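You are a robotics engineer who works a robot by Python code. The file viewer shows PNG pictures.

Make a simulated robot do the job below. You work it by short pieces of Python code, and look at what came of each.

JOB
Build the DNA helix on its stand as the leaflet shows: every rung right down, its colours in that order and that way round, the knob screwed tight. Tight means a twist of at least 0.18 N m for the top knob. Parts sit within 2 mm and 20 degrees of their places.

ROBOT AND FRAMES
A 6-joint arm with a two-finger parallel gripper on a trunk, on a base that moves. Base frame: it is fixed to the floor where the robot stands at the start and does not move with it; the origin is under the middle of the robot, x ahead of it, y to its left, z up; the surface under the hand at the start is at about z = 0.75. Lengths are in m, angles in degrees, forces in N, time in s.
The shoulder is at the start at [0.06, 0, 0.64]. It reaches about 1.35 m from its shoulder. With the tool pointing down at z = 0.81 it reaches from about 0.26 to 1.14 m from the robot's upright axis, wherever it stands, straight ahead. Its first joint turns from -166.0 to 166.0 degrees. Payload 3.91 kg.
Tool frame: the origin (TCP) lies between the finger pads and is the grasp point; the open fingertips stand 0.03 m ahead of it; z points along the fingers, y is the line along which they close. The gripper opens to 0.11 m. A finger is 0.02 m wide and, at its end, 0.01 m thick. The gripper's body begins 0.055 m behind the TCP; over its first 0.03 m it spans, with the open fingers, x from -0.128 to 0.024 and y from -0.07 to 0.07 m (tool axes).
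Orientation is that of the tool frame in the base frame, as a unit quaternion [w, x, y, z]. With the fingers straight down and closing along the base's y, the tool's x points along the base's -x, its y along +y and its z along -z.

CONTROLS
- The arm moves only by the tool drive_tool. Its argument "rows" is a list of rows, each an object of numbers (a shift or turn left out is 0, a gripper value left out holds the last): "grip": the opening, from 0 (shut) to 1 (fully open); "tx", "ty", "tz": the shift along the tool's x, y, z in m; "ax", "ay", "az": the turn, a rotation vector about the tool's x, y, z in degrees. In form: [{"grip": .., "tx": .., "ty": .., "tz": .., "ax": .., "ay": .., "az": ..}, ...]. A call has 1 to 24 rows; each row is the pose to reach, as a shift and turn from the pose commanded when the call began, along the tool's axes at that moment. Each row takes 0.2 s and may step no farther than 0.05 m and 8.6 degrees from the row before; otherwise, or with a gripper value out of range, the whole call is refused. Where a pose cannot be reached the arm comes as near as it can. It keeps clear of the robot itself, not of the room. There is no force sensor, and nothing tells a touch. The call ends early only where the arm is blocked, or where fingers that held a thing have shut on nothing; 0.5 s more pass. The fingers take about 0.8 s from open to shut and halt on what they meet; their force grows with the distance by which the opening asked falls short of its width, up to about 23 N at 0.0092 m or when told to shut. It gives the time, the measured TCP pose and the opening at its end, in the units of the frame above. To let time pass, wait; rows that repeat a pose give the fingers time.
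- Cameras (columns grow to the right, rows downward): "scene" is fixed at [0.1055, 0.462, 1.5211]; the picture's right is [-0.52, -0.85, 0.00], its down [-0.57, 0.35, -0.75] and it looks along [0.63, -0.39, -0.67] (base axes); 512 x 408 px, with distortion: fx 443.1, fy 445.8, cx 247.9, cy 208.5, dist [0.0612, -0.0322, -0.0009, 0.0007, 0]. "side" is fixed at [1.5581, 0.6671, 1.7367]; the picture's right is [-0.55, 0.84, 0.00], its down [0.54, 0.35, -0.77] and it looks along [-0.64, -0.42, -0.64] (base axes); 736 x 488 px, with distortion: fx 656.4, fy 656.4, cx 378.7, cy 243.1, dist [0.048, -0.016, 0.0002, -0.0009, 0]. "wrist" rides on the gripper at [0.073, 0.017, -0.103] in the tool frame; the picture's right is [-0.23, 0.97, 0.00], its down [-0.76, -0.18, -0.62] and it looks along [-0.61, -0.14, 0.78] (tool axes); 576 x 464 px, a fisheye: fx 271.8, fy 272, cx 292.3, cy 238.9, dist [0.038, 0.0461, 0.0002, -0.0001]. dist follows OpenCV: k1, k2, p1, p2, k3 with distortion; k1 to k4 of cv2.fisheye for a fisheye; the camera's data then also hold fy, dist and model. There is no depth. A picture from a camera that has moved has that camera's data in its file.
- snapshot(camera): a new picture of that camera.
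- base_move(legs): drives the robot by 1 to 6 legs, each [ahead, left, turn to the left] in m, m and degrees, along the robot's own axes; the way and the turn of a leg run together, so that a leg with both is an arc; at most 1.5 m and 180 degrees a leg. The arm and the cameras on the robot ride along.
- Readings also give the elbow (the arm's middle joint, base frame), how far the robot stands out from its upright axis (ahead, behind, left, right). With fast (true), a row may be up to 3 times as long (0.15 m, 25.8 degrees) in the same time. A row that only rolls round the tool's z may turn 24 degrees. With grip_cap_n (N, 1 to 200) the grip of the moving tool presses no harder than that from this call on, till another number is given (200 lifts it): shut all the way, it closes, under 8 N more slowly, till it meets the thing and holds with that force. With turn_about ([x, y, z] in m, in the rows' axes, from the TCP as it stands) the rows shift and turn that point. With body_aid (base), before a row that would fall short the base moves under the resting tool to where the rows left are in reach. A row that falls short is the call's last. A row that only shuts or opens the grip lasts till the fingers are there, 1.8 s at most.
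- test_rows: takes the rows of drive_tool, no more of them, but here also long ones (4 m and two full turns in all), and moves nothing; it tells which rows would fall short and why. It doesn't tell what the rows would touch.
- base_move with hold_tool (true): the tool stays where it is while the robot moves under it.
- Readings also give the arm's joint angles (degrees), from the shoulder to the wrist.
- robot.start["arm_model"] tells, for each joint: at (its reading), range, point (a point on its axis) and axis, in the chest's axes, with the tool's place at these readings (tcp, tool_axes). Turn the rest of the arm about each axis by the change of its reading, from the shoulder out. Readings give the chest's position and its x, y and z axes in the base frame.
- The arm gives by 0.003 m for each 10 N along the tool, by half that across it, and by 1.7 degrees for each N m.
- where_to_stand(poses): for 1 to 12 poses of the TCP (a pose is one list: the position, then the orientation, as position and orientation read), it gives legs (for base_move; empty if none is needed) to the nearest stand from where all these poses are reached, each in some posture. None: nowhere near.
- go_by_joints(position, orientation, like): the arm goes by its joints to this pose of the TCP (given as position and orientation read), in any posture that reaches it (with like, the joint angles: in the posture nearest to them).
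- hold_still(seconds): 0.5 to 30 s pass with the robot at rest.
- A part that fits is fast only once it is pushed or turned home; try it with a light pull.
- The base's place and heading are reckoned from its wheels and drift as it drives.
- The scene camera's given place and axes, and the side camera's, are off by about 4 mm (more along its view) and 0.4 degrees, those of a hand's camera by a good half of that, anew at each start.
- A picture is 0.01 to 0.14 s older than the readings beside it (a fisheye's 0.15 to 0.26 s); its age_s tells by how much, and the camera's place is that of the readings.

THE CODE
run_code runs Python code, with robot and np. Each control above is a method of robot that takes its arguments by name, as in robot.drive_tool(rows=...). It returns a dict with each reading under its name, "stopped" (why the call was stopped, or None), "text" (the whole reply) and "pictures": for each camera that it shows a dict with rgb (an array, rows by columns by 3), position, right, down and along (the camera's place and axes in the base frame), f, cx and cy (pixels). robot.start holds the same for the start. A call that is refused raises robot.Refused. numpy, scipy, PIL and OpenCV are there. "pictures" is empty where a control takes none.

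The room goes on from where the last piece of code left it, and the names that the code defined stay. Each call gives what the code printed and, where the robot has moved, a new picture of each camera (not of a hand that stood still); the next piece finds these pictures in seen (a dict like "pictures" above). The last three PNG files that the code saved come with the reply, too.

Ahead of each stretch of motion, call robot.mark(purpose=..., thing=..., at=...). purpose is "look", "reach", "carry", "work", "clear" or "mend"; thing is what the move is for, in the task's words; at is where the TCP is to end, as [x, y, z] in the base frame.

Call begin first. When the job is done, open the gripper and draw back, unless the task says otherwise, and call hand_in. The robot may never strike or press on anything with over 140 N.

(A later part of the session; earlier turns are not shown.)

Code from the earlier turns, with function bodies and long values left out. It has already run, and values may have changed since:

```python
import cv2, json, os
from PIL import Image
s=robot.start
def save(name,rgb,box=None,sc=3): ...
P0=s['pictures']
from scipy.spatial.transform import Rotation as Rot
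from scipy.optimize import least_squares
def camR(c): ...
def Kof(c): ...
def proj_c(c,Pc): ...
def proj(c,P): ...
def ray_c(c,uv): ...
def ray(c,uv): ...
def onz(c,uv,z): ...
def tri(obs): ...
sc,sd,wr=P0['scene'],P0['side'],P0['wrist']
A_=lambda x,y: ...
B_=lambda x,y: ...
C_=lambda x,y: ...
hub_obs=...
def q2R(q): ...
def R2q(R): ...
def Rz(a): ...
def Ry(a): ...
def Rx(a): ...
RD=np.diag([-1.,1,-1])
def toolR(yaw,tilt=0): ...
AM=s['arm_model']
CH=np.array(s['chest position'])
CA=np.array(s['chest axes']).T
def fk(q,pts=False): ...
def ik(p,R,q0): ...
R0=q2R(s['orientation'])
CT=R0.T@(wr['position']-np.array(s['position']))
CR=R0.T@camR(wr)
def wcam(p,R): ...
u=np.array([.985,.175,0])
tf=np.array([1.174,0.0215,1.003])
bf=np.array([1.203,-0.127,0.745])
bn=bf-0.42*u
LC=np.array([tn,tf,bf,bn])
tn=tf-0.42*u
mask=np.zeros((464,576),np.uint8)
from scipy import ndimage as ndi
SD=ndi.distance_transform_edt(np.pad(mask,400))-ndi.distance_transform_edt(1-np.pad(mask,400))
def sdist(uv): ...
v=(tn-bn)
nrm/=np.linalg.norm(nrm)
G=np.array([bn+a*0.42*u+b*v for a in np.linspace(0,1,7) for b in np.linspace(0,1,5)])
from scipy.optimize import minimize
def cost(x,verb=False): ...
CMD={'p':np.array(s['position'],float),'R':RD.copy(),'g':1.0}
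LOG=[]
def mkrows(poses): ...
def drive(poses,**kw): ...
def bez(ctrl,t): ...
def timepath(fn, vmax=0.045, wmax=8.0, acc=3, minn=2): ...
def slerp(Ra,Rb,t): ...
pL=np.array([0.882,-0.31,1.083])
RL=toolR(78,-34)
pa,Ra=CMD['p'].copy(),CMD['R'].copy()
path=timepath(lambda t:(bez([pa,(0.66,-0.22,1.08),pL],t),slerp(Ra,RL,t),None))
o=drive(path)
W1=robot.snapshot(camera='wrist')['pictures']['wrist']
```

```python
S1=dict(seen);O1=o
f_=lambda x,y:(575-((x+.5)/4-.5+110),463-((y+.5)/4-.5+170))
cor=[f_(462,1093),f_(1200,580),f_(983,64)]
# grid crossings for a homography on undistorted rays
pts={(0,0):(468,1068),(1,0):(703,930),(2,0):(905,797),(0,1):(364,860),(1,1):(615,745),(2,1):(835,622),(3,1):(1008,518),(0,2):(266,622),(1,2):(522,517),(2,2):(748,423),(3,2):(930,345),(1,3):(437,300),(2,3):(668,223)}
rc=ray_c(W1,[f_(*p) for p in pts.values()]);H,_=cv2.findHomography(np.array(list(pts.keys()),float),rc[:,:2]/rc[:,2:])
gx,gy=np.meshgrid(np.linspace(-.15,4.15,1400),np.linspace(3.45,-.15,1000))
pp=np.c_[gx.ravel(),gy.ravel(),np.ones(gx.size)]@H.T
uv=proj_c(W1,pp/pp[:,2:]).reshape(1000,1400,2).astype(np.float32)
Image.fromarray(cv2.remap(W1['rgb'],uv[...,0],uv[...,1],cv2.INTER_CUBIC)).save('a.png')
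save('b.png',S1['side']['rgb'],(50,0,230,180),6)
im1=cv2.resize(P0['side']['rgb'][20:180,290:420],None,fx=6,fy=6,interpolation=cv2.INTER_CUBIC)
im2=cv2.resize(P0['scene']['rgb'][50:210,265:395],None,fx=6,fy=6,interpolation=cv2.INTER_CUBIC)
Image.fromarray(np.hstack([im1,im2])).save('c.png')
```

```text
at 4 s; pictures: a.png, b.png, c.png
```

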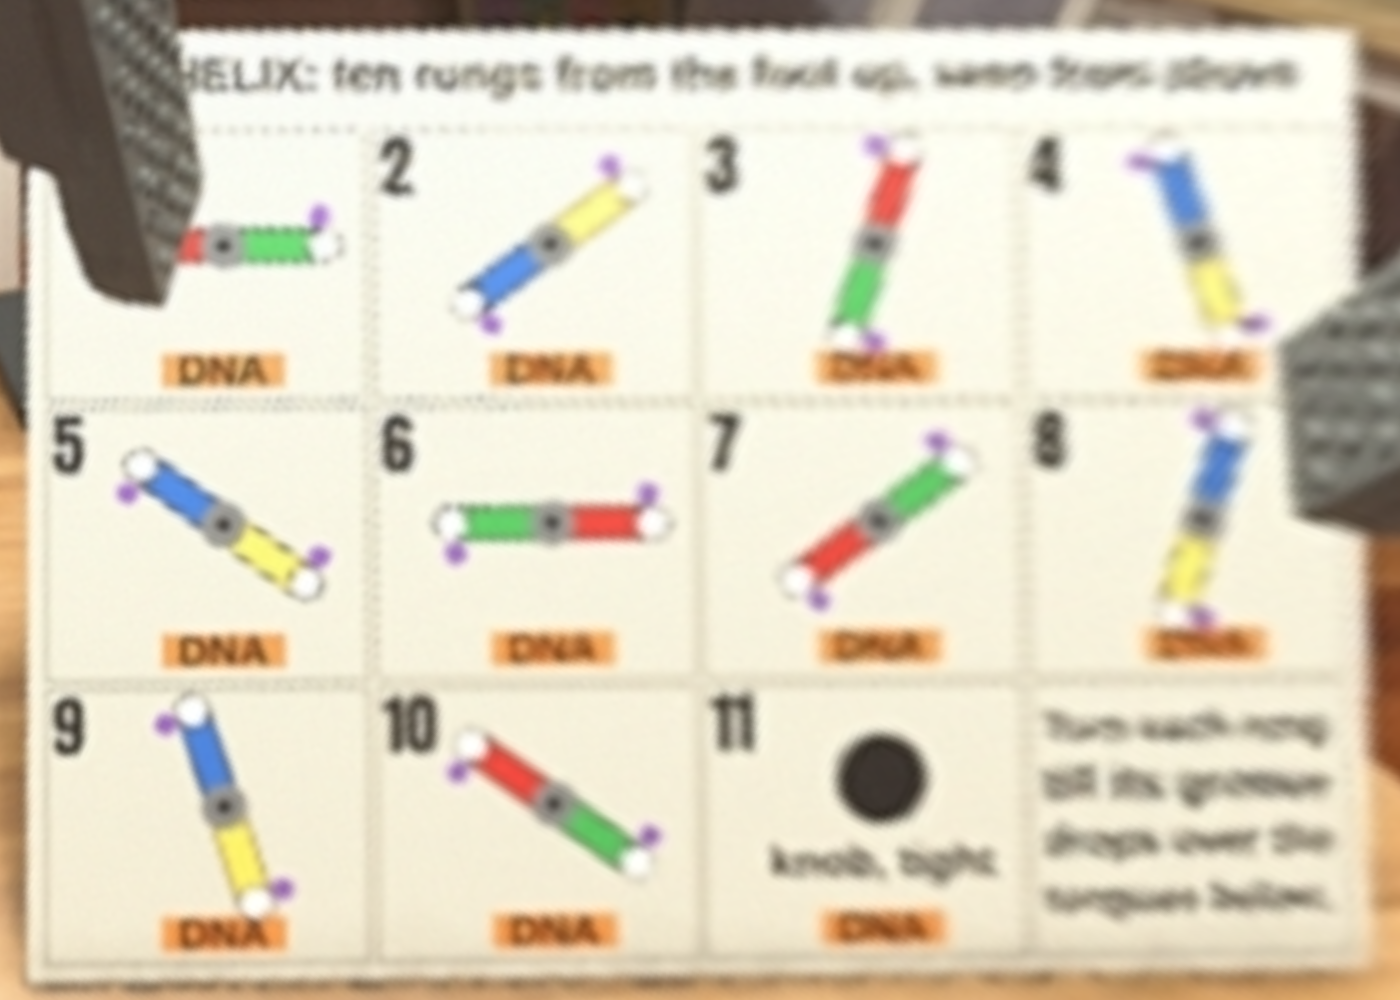

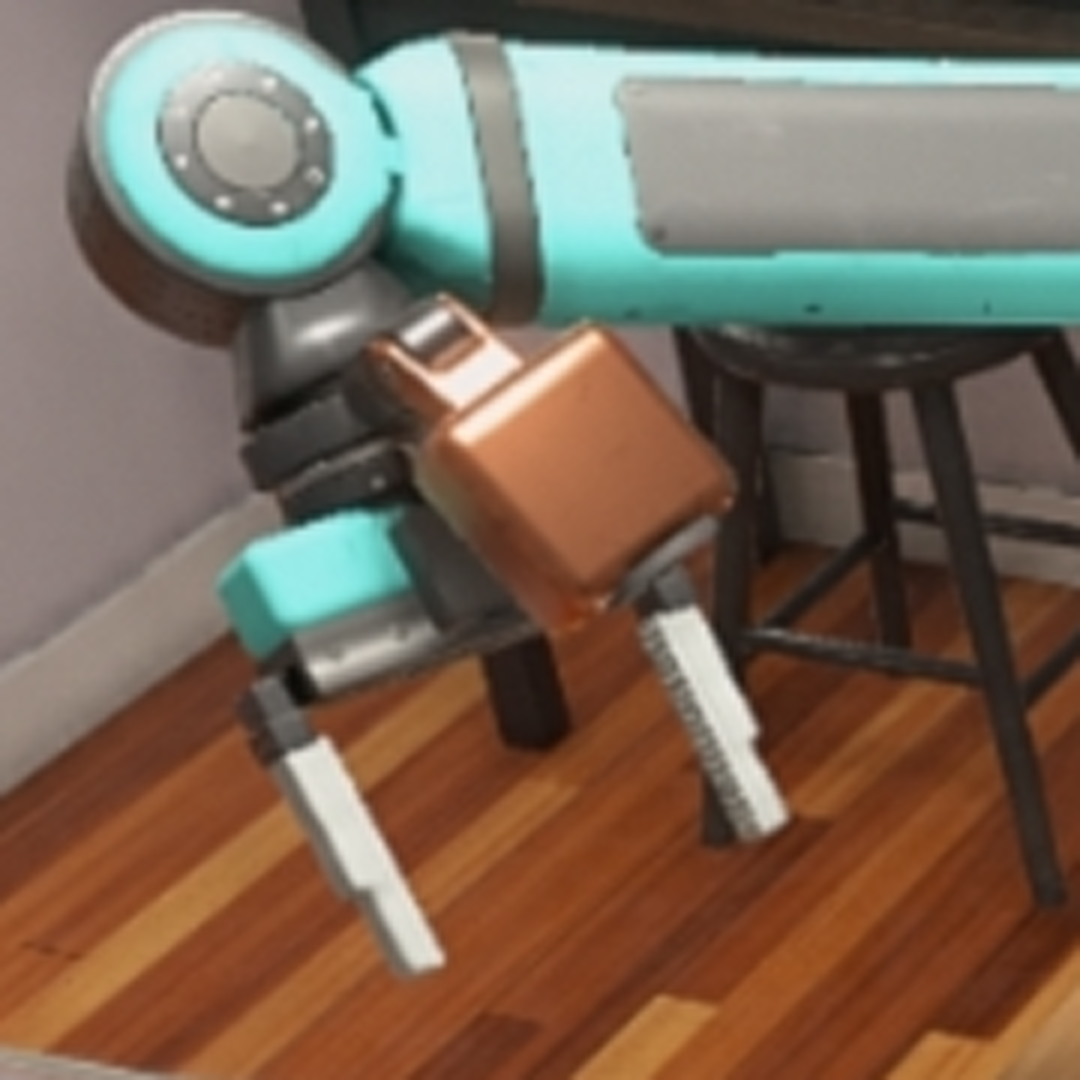

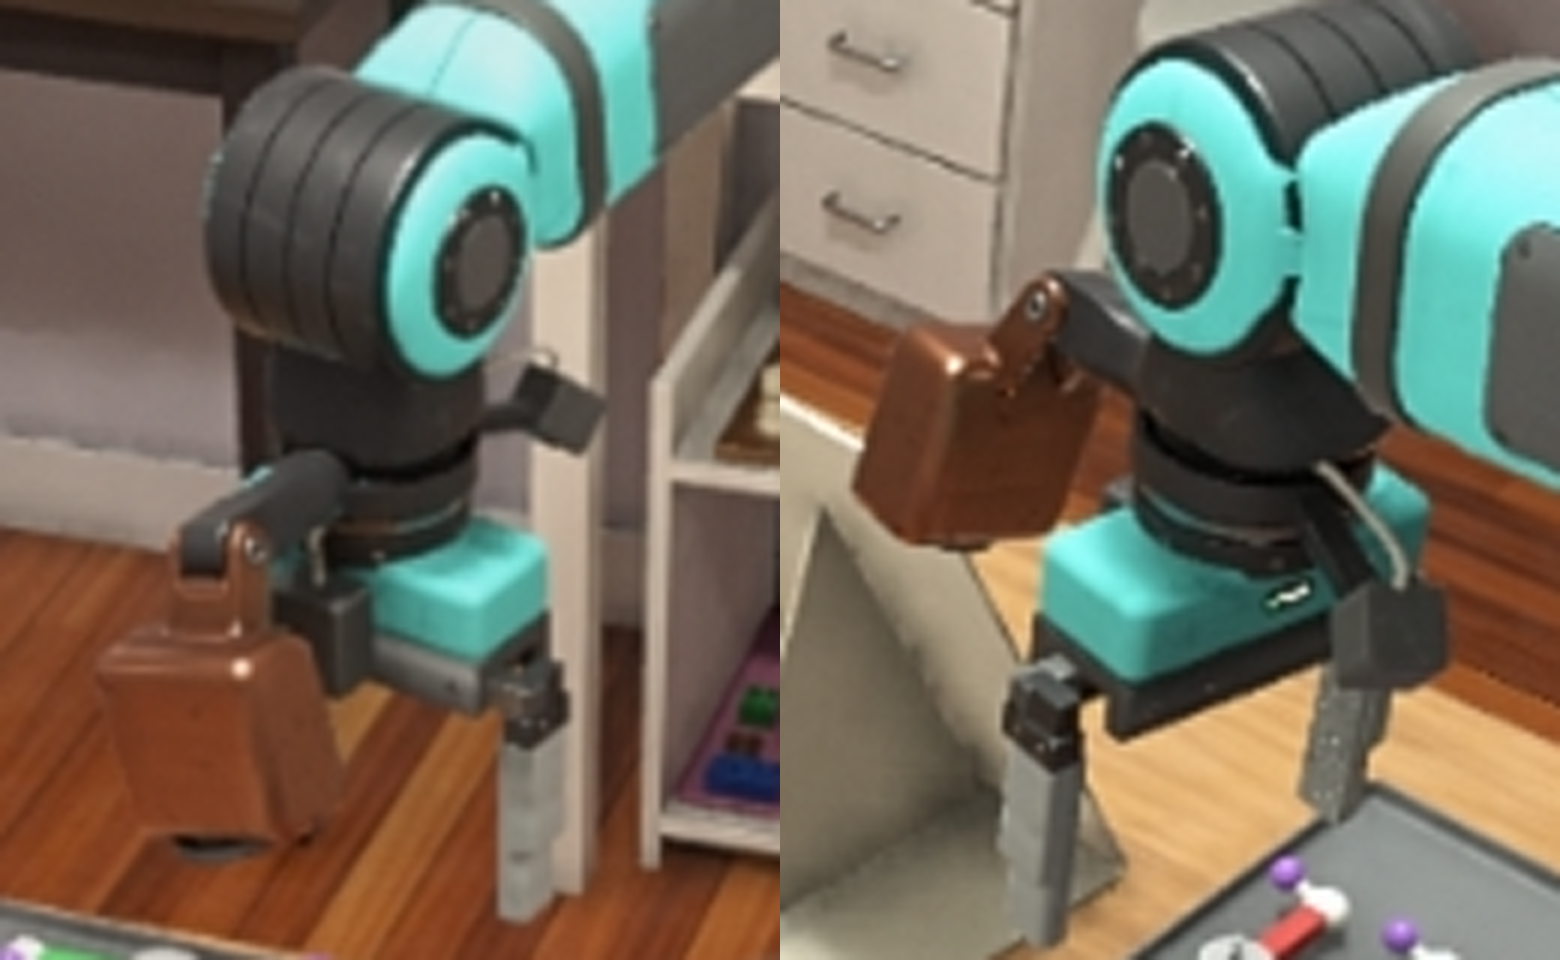

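```python
import itertools
def crop(c,box,scl,pts=None,lines=None,col=(255,255,0)):
    im=cv2.resize(c['rgb'][box[1]:box[3],box[0]:box[2]],None,fx=scl,fy=scl,interpolation=cv2.INTER_CUBIC).copy()
    T=lambda uv:np.round(((np.atleast_2d(uv)-box[:2]+.5)*scl-.5)*16).astype(np.int32)
    for L in (lines or []): cv2.polylines(im,[T(proj(c,L))],False,col,1,cv2.LINE_AA,4)
    if pts is not None:
        for p in T(pts): cv2.circle(im,tuple(int(x) for x in p),32,(255,0,0),-1,cv2.LINE_AA,4)
    return im
def boxV(c,R,h): return np.array([c+R@(np.array(sg)*h) for sg in itertools.product([-1,1],repeat=3)])
def boxE(V): return [V[[i,j]] for i in range(8) for j in range(i) if bin(i^j).count('1')==1]
p0=np.array(s['position']);p1=np.array(O1['position']);R1=q2R(O1['orientation'])
Ls=lambda x,y:((x+.5)/6-.5+290,(y+.5)/6-.5+20)
Lc=lambda x,y:((x-780+.5)/6-.5+265,(y+.5)/6-.5+50)
Lb=lambda x,y:((x+.5)/6-.5+50,(y+.5)/6-.5)
def sil_res(V,c,pts):
    h=cv2.convexHull(proj(c,V).astype(np.float32),returnPoints=False).ravel();U=proj(c,V)[h];m=U.mean(0)
    out=[]
    for p in pts:
        d=[]
        for a,b in zip(U,np.roll(U,-1,0)):
            n=np.array([b[1]-a[1],a[0]-b[0]]);n/=np.linalg.norm(n)
            if n@(a-m)<0:n=-n
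            d.append(n@(np.array(p)-a))
        out.append(max(d))
    return out
brown_s=[Ls(*p) for p in [(103,720),(128,810),(170,836),(280,845),(325,810),(332,740),(312,665),(290,632),(140,622),(108,645)]]
brown_c=[Lc(*p) for p in [(860,460),(895,355),(930,322),(868,512),(930,542),(1020,538),(1070,495),(1098,410)]]
brown_b=[Lb(*p) for p in [(480,385),(560,332),(640,360),(715,450),(700,522),(600,612),(530,595),(445,510),(424,445)]]
def brownV(x): return boxV(np.array([x[0],0,x[1]]),Ry(x[2]),x[3:6])
def fb(x):
    V=brownV(x)
    return np.r_[sil_res(p0+V@R0.T,sd,brown_s),sil_res(p0+V@R0.T,sc,brown_c),sil_res(p1+V@R1.T,sd,brown_b)]
r=least_squares(fb,[-.095,-.1,-20,.02,.028,.03],x_scale=[1e-3,1e-3,1,1e-3,1e-3,1e-3]);print(r.x,r.fun.std());BV=brownV(r.x);print(BV)
cube_s=[Ls(*p) for p in [(545,372),(590,393),(601,415),(590,443),(560,442),(535,428),(520,380)]]
cube_c=[Lc(*p) for p in [(1334,620),(1336,670),(1370,687),(1432,675),(1449,640),(1446,605),(1425,582)]]
def cubeV(x): return boxV(CT+CR[:,2]*x[0],CR,x[1:4])
def fc(x):
    V=cubeV(x);return np.r_[sil_res(p0+V@R0.T,sd,cube_s),sil_res(p0+V@R0.T,sc,cube_c)]
r=least_squares(fc,[-.014,.013,.013,.012],x_scale=1e-3);print(r.x,r.fun);CV=cubeV(r.x);print(CV)
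FV=[boxV(np.array([0,sg*.06,0.0]),np.eye(3),np.array([.01,.005,.03])) for sg in(-1,1)]
def ov(c,p,R,box): return crop(c,box,6,lines=[p+e@R.T for V in [BV,CV]+FV for e in boxE(V)])
Image.fromarray(np.hstack([ov(sd,p0,R0,(290,20,420,180)),ov(sc,p0,R0,(265,50,395,210))])).save('a.png')
Image.fromarray(ov(S1['side'],p1,R1,(50,0,230,180))).save('b.png')
for th in (24,26,28,30,32):
    t=np.radians(th);f=lambda V:np.c_[.032+(.025-V[:,2])*np.sin(t)-V[:,0]*np.cos(t),V[:,1],(.025-V[:,2])*np.cos(t)+V[:,0]*np.sin(t)]
    E=np.vstack([np.linspace(*e,20) for e in boxE(CV)]);c=f(E);b=f(BV)
    print(th,'cube dist',np.hypot(c[:,0],c[:,1]).min(),'cube low',c[:,2].min(),'box low',b[b[:,2].argmin()],'box r',b[:,0].max())
```

```text
[-0.107  -0.0783  1.078   0.0199  0.0328  0.0295] 3.5795236023265105
[[-0.1274 -0.0328 -0.1074]
 [-0.1263 -0.0328 -0.0484]
 [-0.1274  0.0328 -0.1074]
 [-0.1263  0.0328 -0.0484]
 [-0.0876 -0.0328 -0.1081]
 [-0.0865 -0.0328 -0.0492]
 [-0.0876  0.0328 -0.1081]
 [-0.0865  0.0328 -0.0492]]
[-0.0158  0.0123  0.0186  0.0075] [-0.5956 -0.2323 -2.4517 -0.4451  1.597   1.6394 -1.1232 -3.1858 -1.1434 -0.1731  0.8162  1.5371  2.7438  0.5006]
[[ 0.1034  0.013  -0.1102]
 [ 0.0942  0.0108 -0.0984]
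 [ 0.0751  0.0064 -0.1335]
 [ 0.0659  0.0043 -0.1217]
 [ 0.0978  0.0369 -0.1101]
 [ 0.0886  0.0348 -0.0984]
 [ 0.0695  0.0304 -0.1334]
 [ 0.0603  0.0282 -0.1217]]
24 cube dist 0.009932869541839405 cube low 0.14873324703432106 box low [ 0.1773 -0.0328  0.0157] box r 0.2022639584824721
26 cube dist 0.010914521828712265 cube low 0.1497172835644228 box low [ 0.1777 -0.0328  0.0106] box r 0.20457191238627281
28 cube dist 0.012751406738467712 cube low 0.15051891264668088 box low [ 0.178  -0.0328  0.0055] box r 0.20666961399749612
30 cube dist 0.016231156850784474 cube low 0.15113715761954002 box low [ 0.1781 -0.0328  0.0004] box r 0.2085545075898549
32 cube dist 0.020528120837358686 cube low 0.1515712652467342 box low [ 0.1781 -0.0328 -0.0047] box r 0.21022429671085247
at 4 s; pictures: a.png, b.png
```

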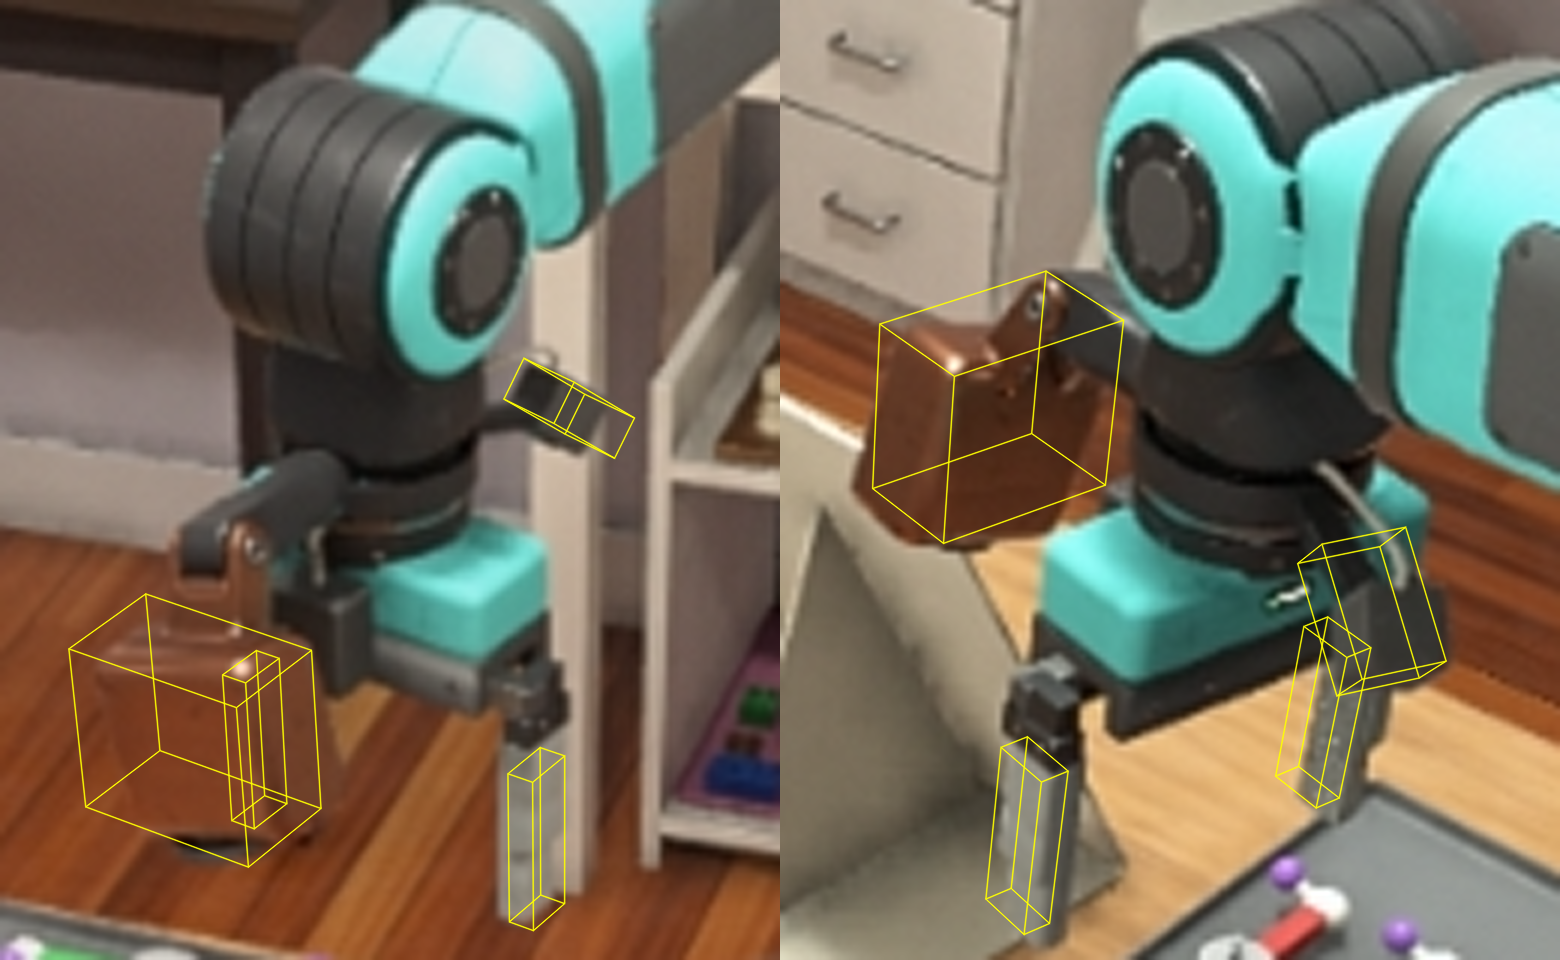

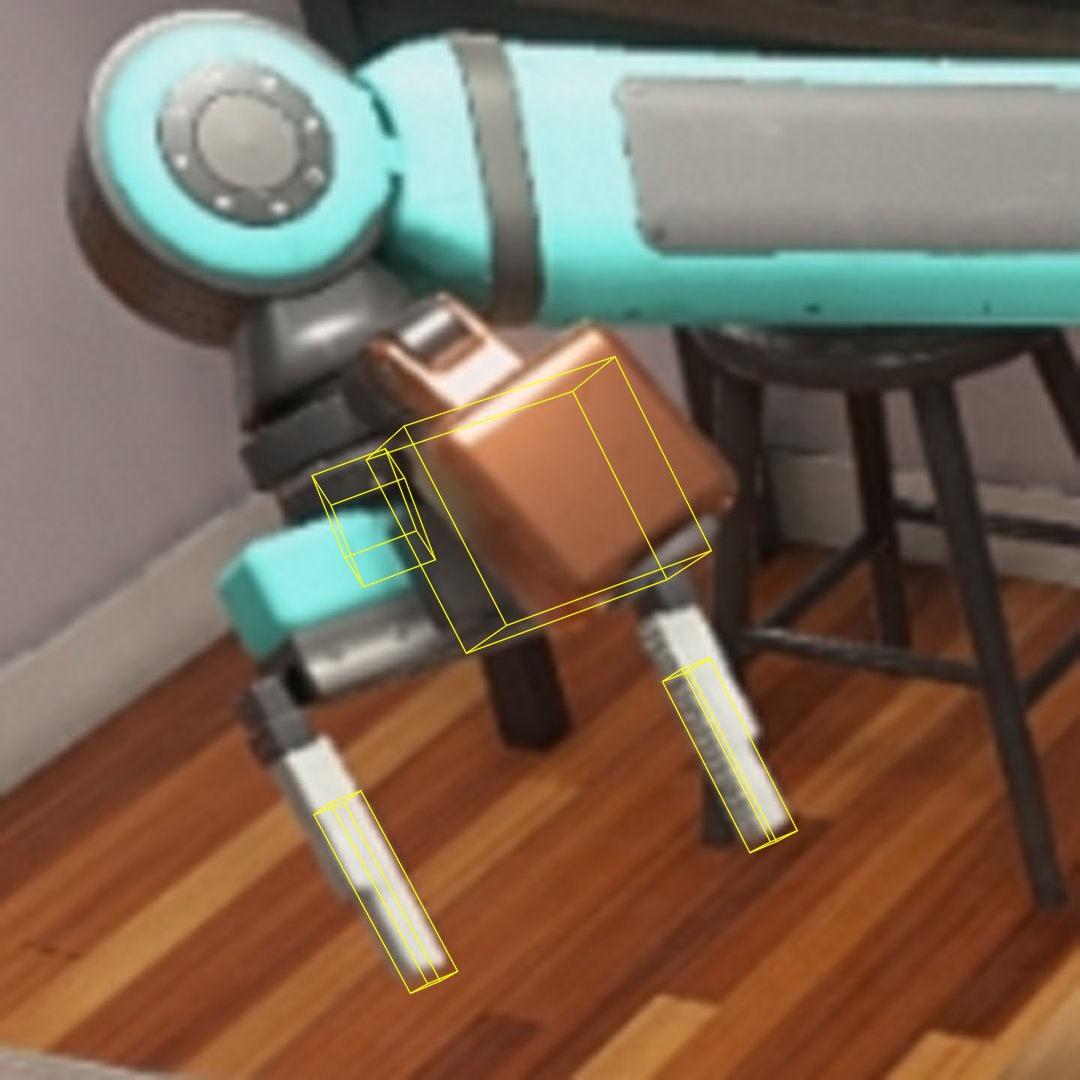

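```python
def blob(c,uv,rad,kind):
    uv=np.array(uv,float);im=c['rgb'].astype(float);h,w=im.shape[:2]
    for it in range(4):
        R=rad*(1.7 if kind=='p' else 1.35)+1
        if uv[0]<R or uv[1]<R or uv[0]>w-1-R or uv[1]>h-1-R: return None
        g=np.arange(-R,R+.01,.25);X,Y=np.meshgrid(g,g);m=X**2+Y**2<=R*R
        I=np.stack([ndi.map_coordinates(im[...,k],[Y+uv[1],X+uv[0]],order=1) for k in range(3)],-1)
        if kind=='p':
            v=(np.minimum(I[...,0]*1.3,I[...,2])-I[...,1])/(I.max(-1)+25);hi=np.percentile(v[m],90)
            if hi<.18:return None
            wt=np.clip((v/hi-.35)/.3,0,1)
        else:
            v=I.mean(-1);lo=v[m].min();hi=np.percentile(v[m],80)
            if lo>.6*hi:return None
            wt=np.clip((.6-(v-lo)/(hi-lo))/.3,0,1)
        wt=wt*m;uv=uv+np.array([(wt*X).sum(),(wt*Y).sum()])/wt.sum()
    return uv,np.sqrt(wt.sum()/16/np.pi)
names=list(hub_obs)
HUB={k:tri([(sc,a),(sd,b)])[0] for k,(a,b,c) in hub_obs.items()}
def dirv(a): return np.array([np.cos(np.radians(a)),np.sin(np.radians(a)),0])
EZ=np.array([0,0,1.])
PT={}
for k in names:
    PT[k+'h']=HUB[k];PT[k+'p0']=HUB[k]+.062*dirv(103.2+16)-.001*EZ;PT[k+'p1']=HUB[k]+.062*dirv(283.2+16)-.001*EZ
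def detect(c,keys,shift=(0,0),tol=5):
    ob={}
    for k in keys:
        P=PT[k];d=np.linalg.norm(P-c['position']);kind='p' if 'p' in k else 'h'
        rad=(.0065 if kind=='p' else .0035)/d*c['f'];u0=proj(c,P)[0]+shift
        b=blob(c,u0,rad,kind)
        if b is None or np.linalg.norm(b[0]-u0)>tol:continue
        if kind=='p' and not .85<b[1]/rad<1.35:continue
        ob[k]=b[0]
    return ob
V=[]  # views: (camera name, picture, tool p, tool R, observations)
V.append(['scene',S1['scene'],None,None,detect(S1['scene'],PT,(-1,1))])
V.append(['side',S1['side'],None,None,detect(S1['side'],[k for k in PT if not(k[0]=='R' and 'p1' in k)],(-1,-1))])
V.append(['wrist',wr,p0,R0,detect(wr,PT,(5,5),7)])
V.append(['wrist',W1,p1,R1,detect(W1,PT,(0,0),7)])
for v in V:print(v[0],len(v[4]))
Image.fromarray(np.vstack([crop(V[0][1],(250,180,480,350),5,list(V[0][4].values())),crop(V[1][1],(200,165,430,285),5,list(V[1][4].values()))])).save('a.png')
Image.fromarray(crop(wr,(30,0,420,260),3,list(V[2][4].values()))).save('b.png')
Image.fromarray(crop(W1,(376,0,576,130),6,list(V[3][4].values()),lines=[np.array([PT[k+'p0'],PT[k+'h'],PT[k+'p1']]) for k in names])).save('c.png')
```

```text
scene 26
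side 25
wrist 22
wrist 5
at 4 s; pictures: a.png, b.png, c.png
```

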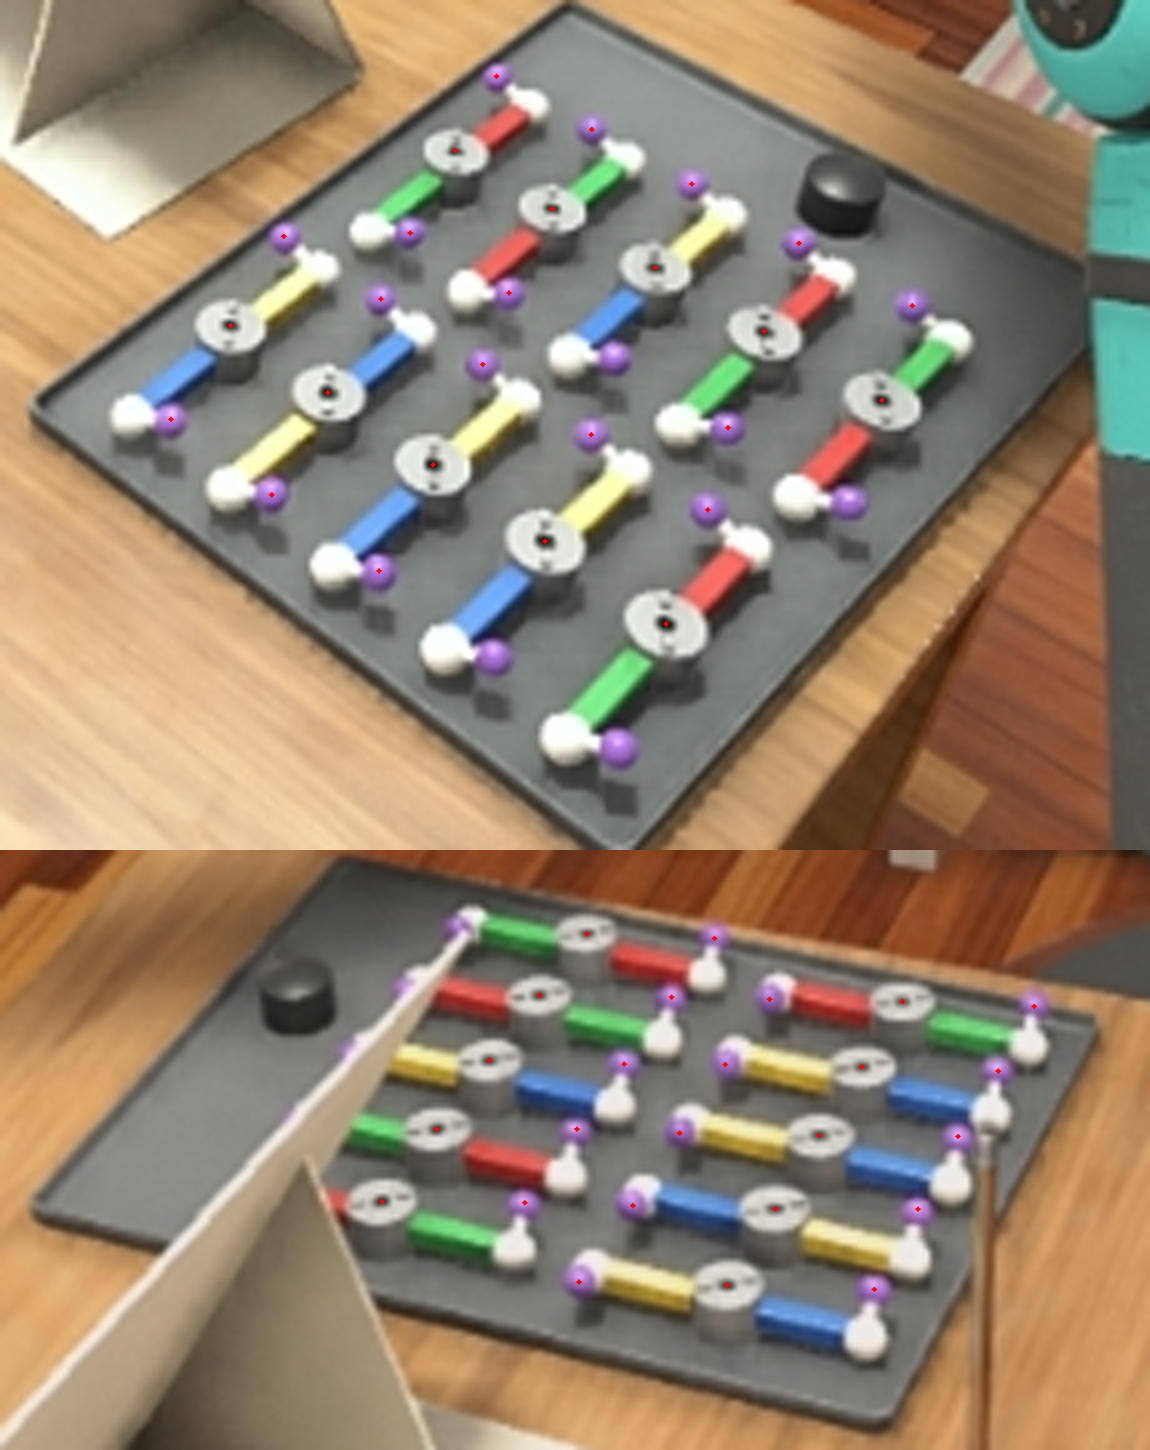

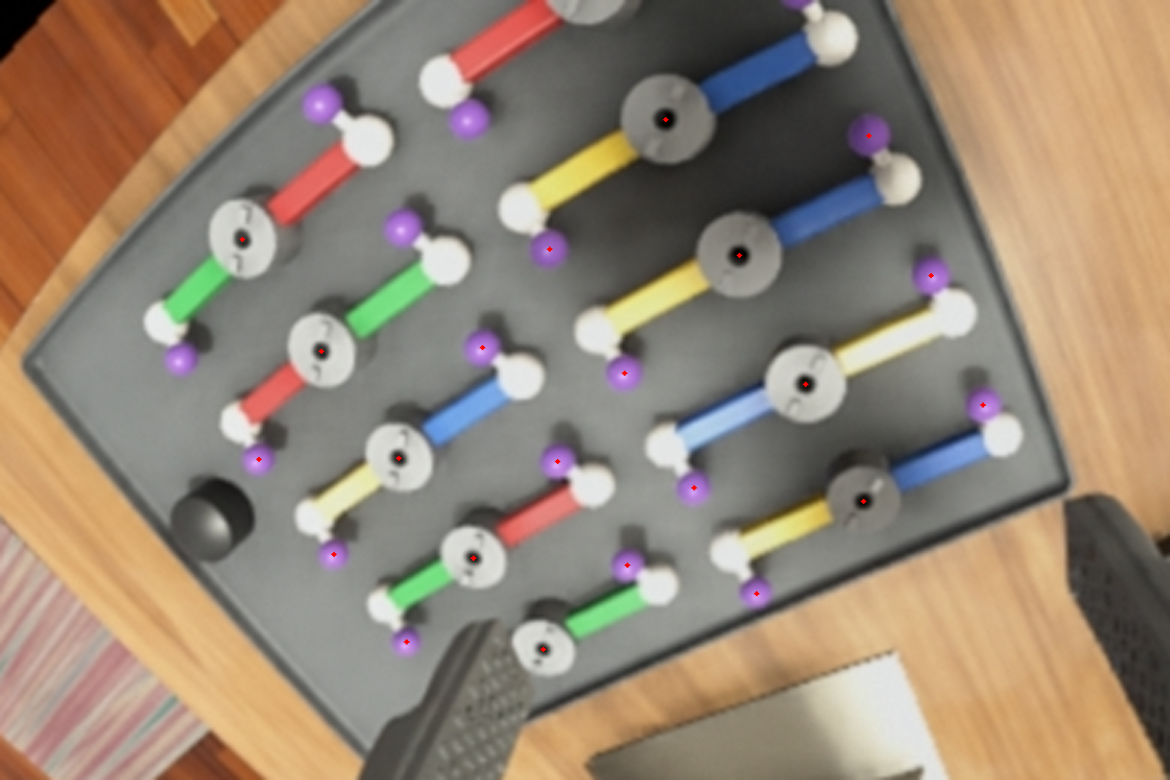

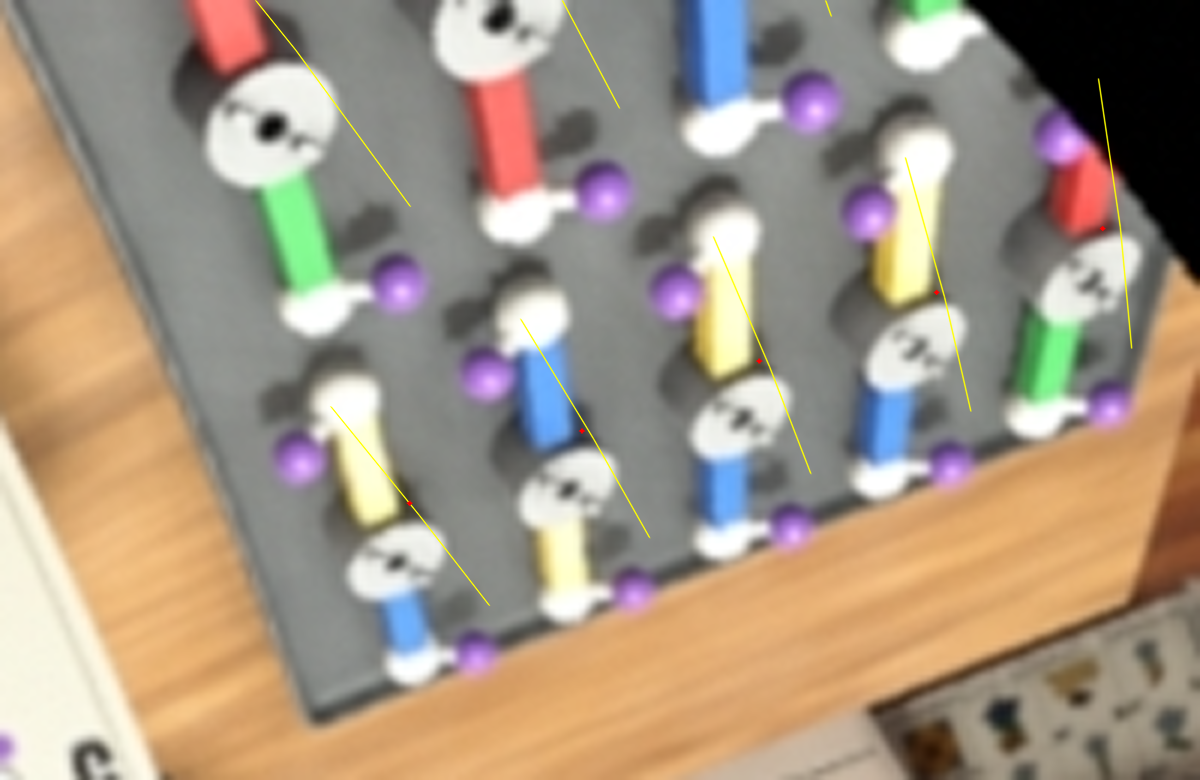

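```python
V[3][4]=detect(W1,[k for k in PT if k!='L0p1'],(-3,9),6)
V[2][4]=detect(wr,PT,(5,7),7)
NOM={'scene':sc,'side':sd}
def mk(c,p,M):
    c=dict(c);c.update(position=p,right=M[:,0],down=M[:,1],along=M[:,2]);return c
rv=lambda a:Rot.from_rotvec(np.array(a,float),degrees=True).as_matrix()
CT0=np.array([0.0725,0.0175,-0.1033]);CR0=CR.copy()
print('hand-eye 2',R1.T@(W1['position']-p1),Rot.from_matrix((R1.T@camR(W1))@CR.T).as_rotvec(degrees=True))
X={'scene':np.zeros(6),'side':np.zeros(6),'wrist':np.zeros(6),'geo':np.array([770,62,-1.])}
for k in names:X[k]=np.array([*(HUB[k][:2]*1000),103.2+18])
def cal(name,pic,p=None,R=None,X_=None):
    x=(X_ or X)[name]
    if name=='wrist': return mk(pic,p+R@(CT0+x[:3]/1000),R@rv(x[3:])@CR0)
    return mk(pic,NOM[name]['position']+x[:3]/1000,rv(x[3:])@camR(NOM[name]))
def point(k,X):
    if k in X: return X[k]/1000
    r=X[k[:2]];g=X['geo'];h=np.array([r[0],r[1],g[0]])
    if k[2]=='h':return h/1000
    return (h+g[1]*dirv(r[2]+180*int(k[3]))+g[2]*EZ)/1000
EXTRA=[]
def vcam(i,X):
    n,pic,p,R,ob=V[i]
    if n=='wrist':
        d=X['v%d'%i];return cal(n,pic,p+d[:3]/1000,rv(d[3:])@R,X)
    return cal(n,pic,X_=X)
def BA(verb=True):
    for i,v in enumerate(V):
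        if v[0]=='wrist':X.setdefault('v%d'%i,np.zeros(6))
    ks=list(X);sz=np.cumsum([0]+[len(X[k]) for k in ks])
    un=lambda x:{k:x[sz[i]:sz[i+1]] for i,k in enumerate(ks)}
    def f(x,rep=False):
        Y=un(x);r=[]
        for i,v in enumerate(V):
            e=(proj(vcam(i,Y),np.array([point(k,Y) for k in v[4]]))-np.array(list(v[4].values())))
            if rep:print(i,v[0],len(e),'rms',np.sqrt((e**2).mean()).round(2),'max',list(v[4])[np.abs(e).max(1).argmax()],np.abs(e).max().round(2),Y.get('v%d'%i,np.zeros(0)).round(2))
            r.append(e.ravel()/.2)
            if v[0]=='wrist':r.append(Y['v%d'%i]/[.6,.6,.6,.12,.12,.12])
        r+=[Y['scene']/[4,4,4,.3,.3,.3],Y['side']/[4,4,4,.3,.3,.3],Y['wrist']/[2,2,2,.25,.25,.25]]
        for g in EXTRA:r.append(g(Y))
        return np.concatenate(r)
    r=least_squares(f,np.concatenate([X[k] for k in ks]),loss='soft_l1',f_scale=2)
    X.update(un(r.x))
    if verb:f(r.x,True)
    sg=un(np.sqrt(np.diag(np.linalg.pinv(r.jac.T@r.jac))))
    for k in ks:
        if k[0]!='v' and verb:print(k,X[k].round(2),'+-',sg[k].round(2))
BA(False)
for k in PT:PT[k]=point(k,X)
for i in (0,2,3):V[i][4]=detect(vcam(i,X),[k for k in PT if not(i==3 and k=='L0p1')],tol=1.5)
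BA()
Image.fromarray(np.hstack([crop(W1,(125,195,225,310),8),crop(W1,(375,155,485,270),8)])).save('a.png')
Image.fromarray(np.hstack([crop(sc,(295,160,375,215),14)])).save('b.png')
Image.fromarray(np.hstack([crop(S1['side'],(95,110,190,170),14)])).save('c.png')
```

```text
hand-eye 2 [ 0.0726  0.0184 -0.1033] [-0.0718  0.2244  0.1197]
0 scene 27 rms 0.11 max L1p0 0.29 []
1 side 25 rms 0.25 max R3p0 0.81 []
2 wrist 23 rms 0.13 max L4h 0.37 [ 0.15  0.08  0.5   0.13 -0.    0.03]
3 wrist 12 rms 0.23 max L1h 0.47 [-0.2  -0.14 -0.46  0.01 -0.11 -0.05]
scene [ 1.63  0.34 -0.07 -0.16 -0.26  0.55] +- [2.73 2.56 2.6  0.1  0.11 0.14]
side [ 0.55  2.32 -1.47  0.27  0.17  0.06] +- [2.76 3.06 3.1  0.1  0.09 0.13]
wrist [ 3.61  3.65 -2.8  -0.09 -0.12 -0.23] +- [1.52 1.46 1.97 0.12 0.13 0.15]
geo [778.01  65.91   0.01] +- [2.29 0.18 0.15]
L0 [436.43 -54.46 120.85] +- [1.58 1.46 0.4 ]
L1 [492.93 -41.16 120.75] +- [1.45 1.36 0.22]
L2 [549.24 -27.96 120.83] +- [1.35 1.29 0.18]
L3 [605.34 -14.4  120.82] +- [1.25 1.24 0.19]
L4 [662.15  -1.08 121.02] +- [1.18 1.19 0.19]
R0 [ 476.47 -221.61  120.37] +- [1.62 1.51 0.4 ]
R1 [ 532.67 -208.2   120.76] +- [1.5  1.42 0.2 ]
R2 [ 589.02 -194.92  120.72] +- [1.4  1.35 0.21]
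R3 [ 645.21 -181.46  120.76] +- [1.32 1.3  0.21]
R4 [ 701.61 -168.05  120.97] +- [1.22 1.23 0.24]
at 4 s; pictures: a.png, b.png, c.png
```

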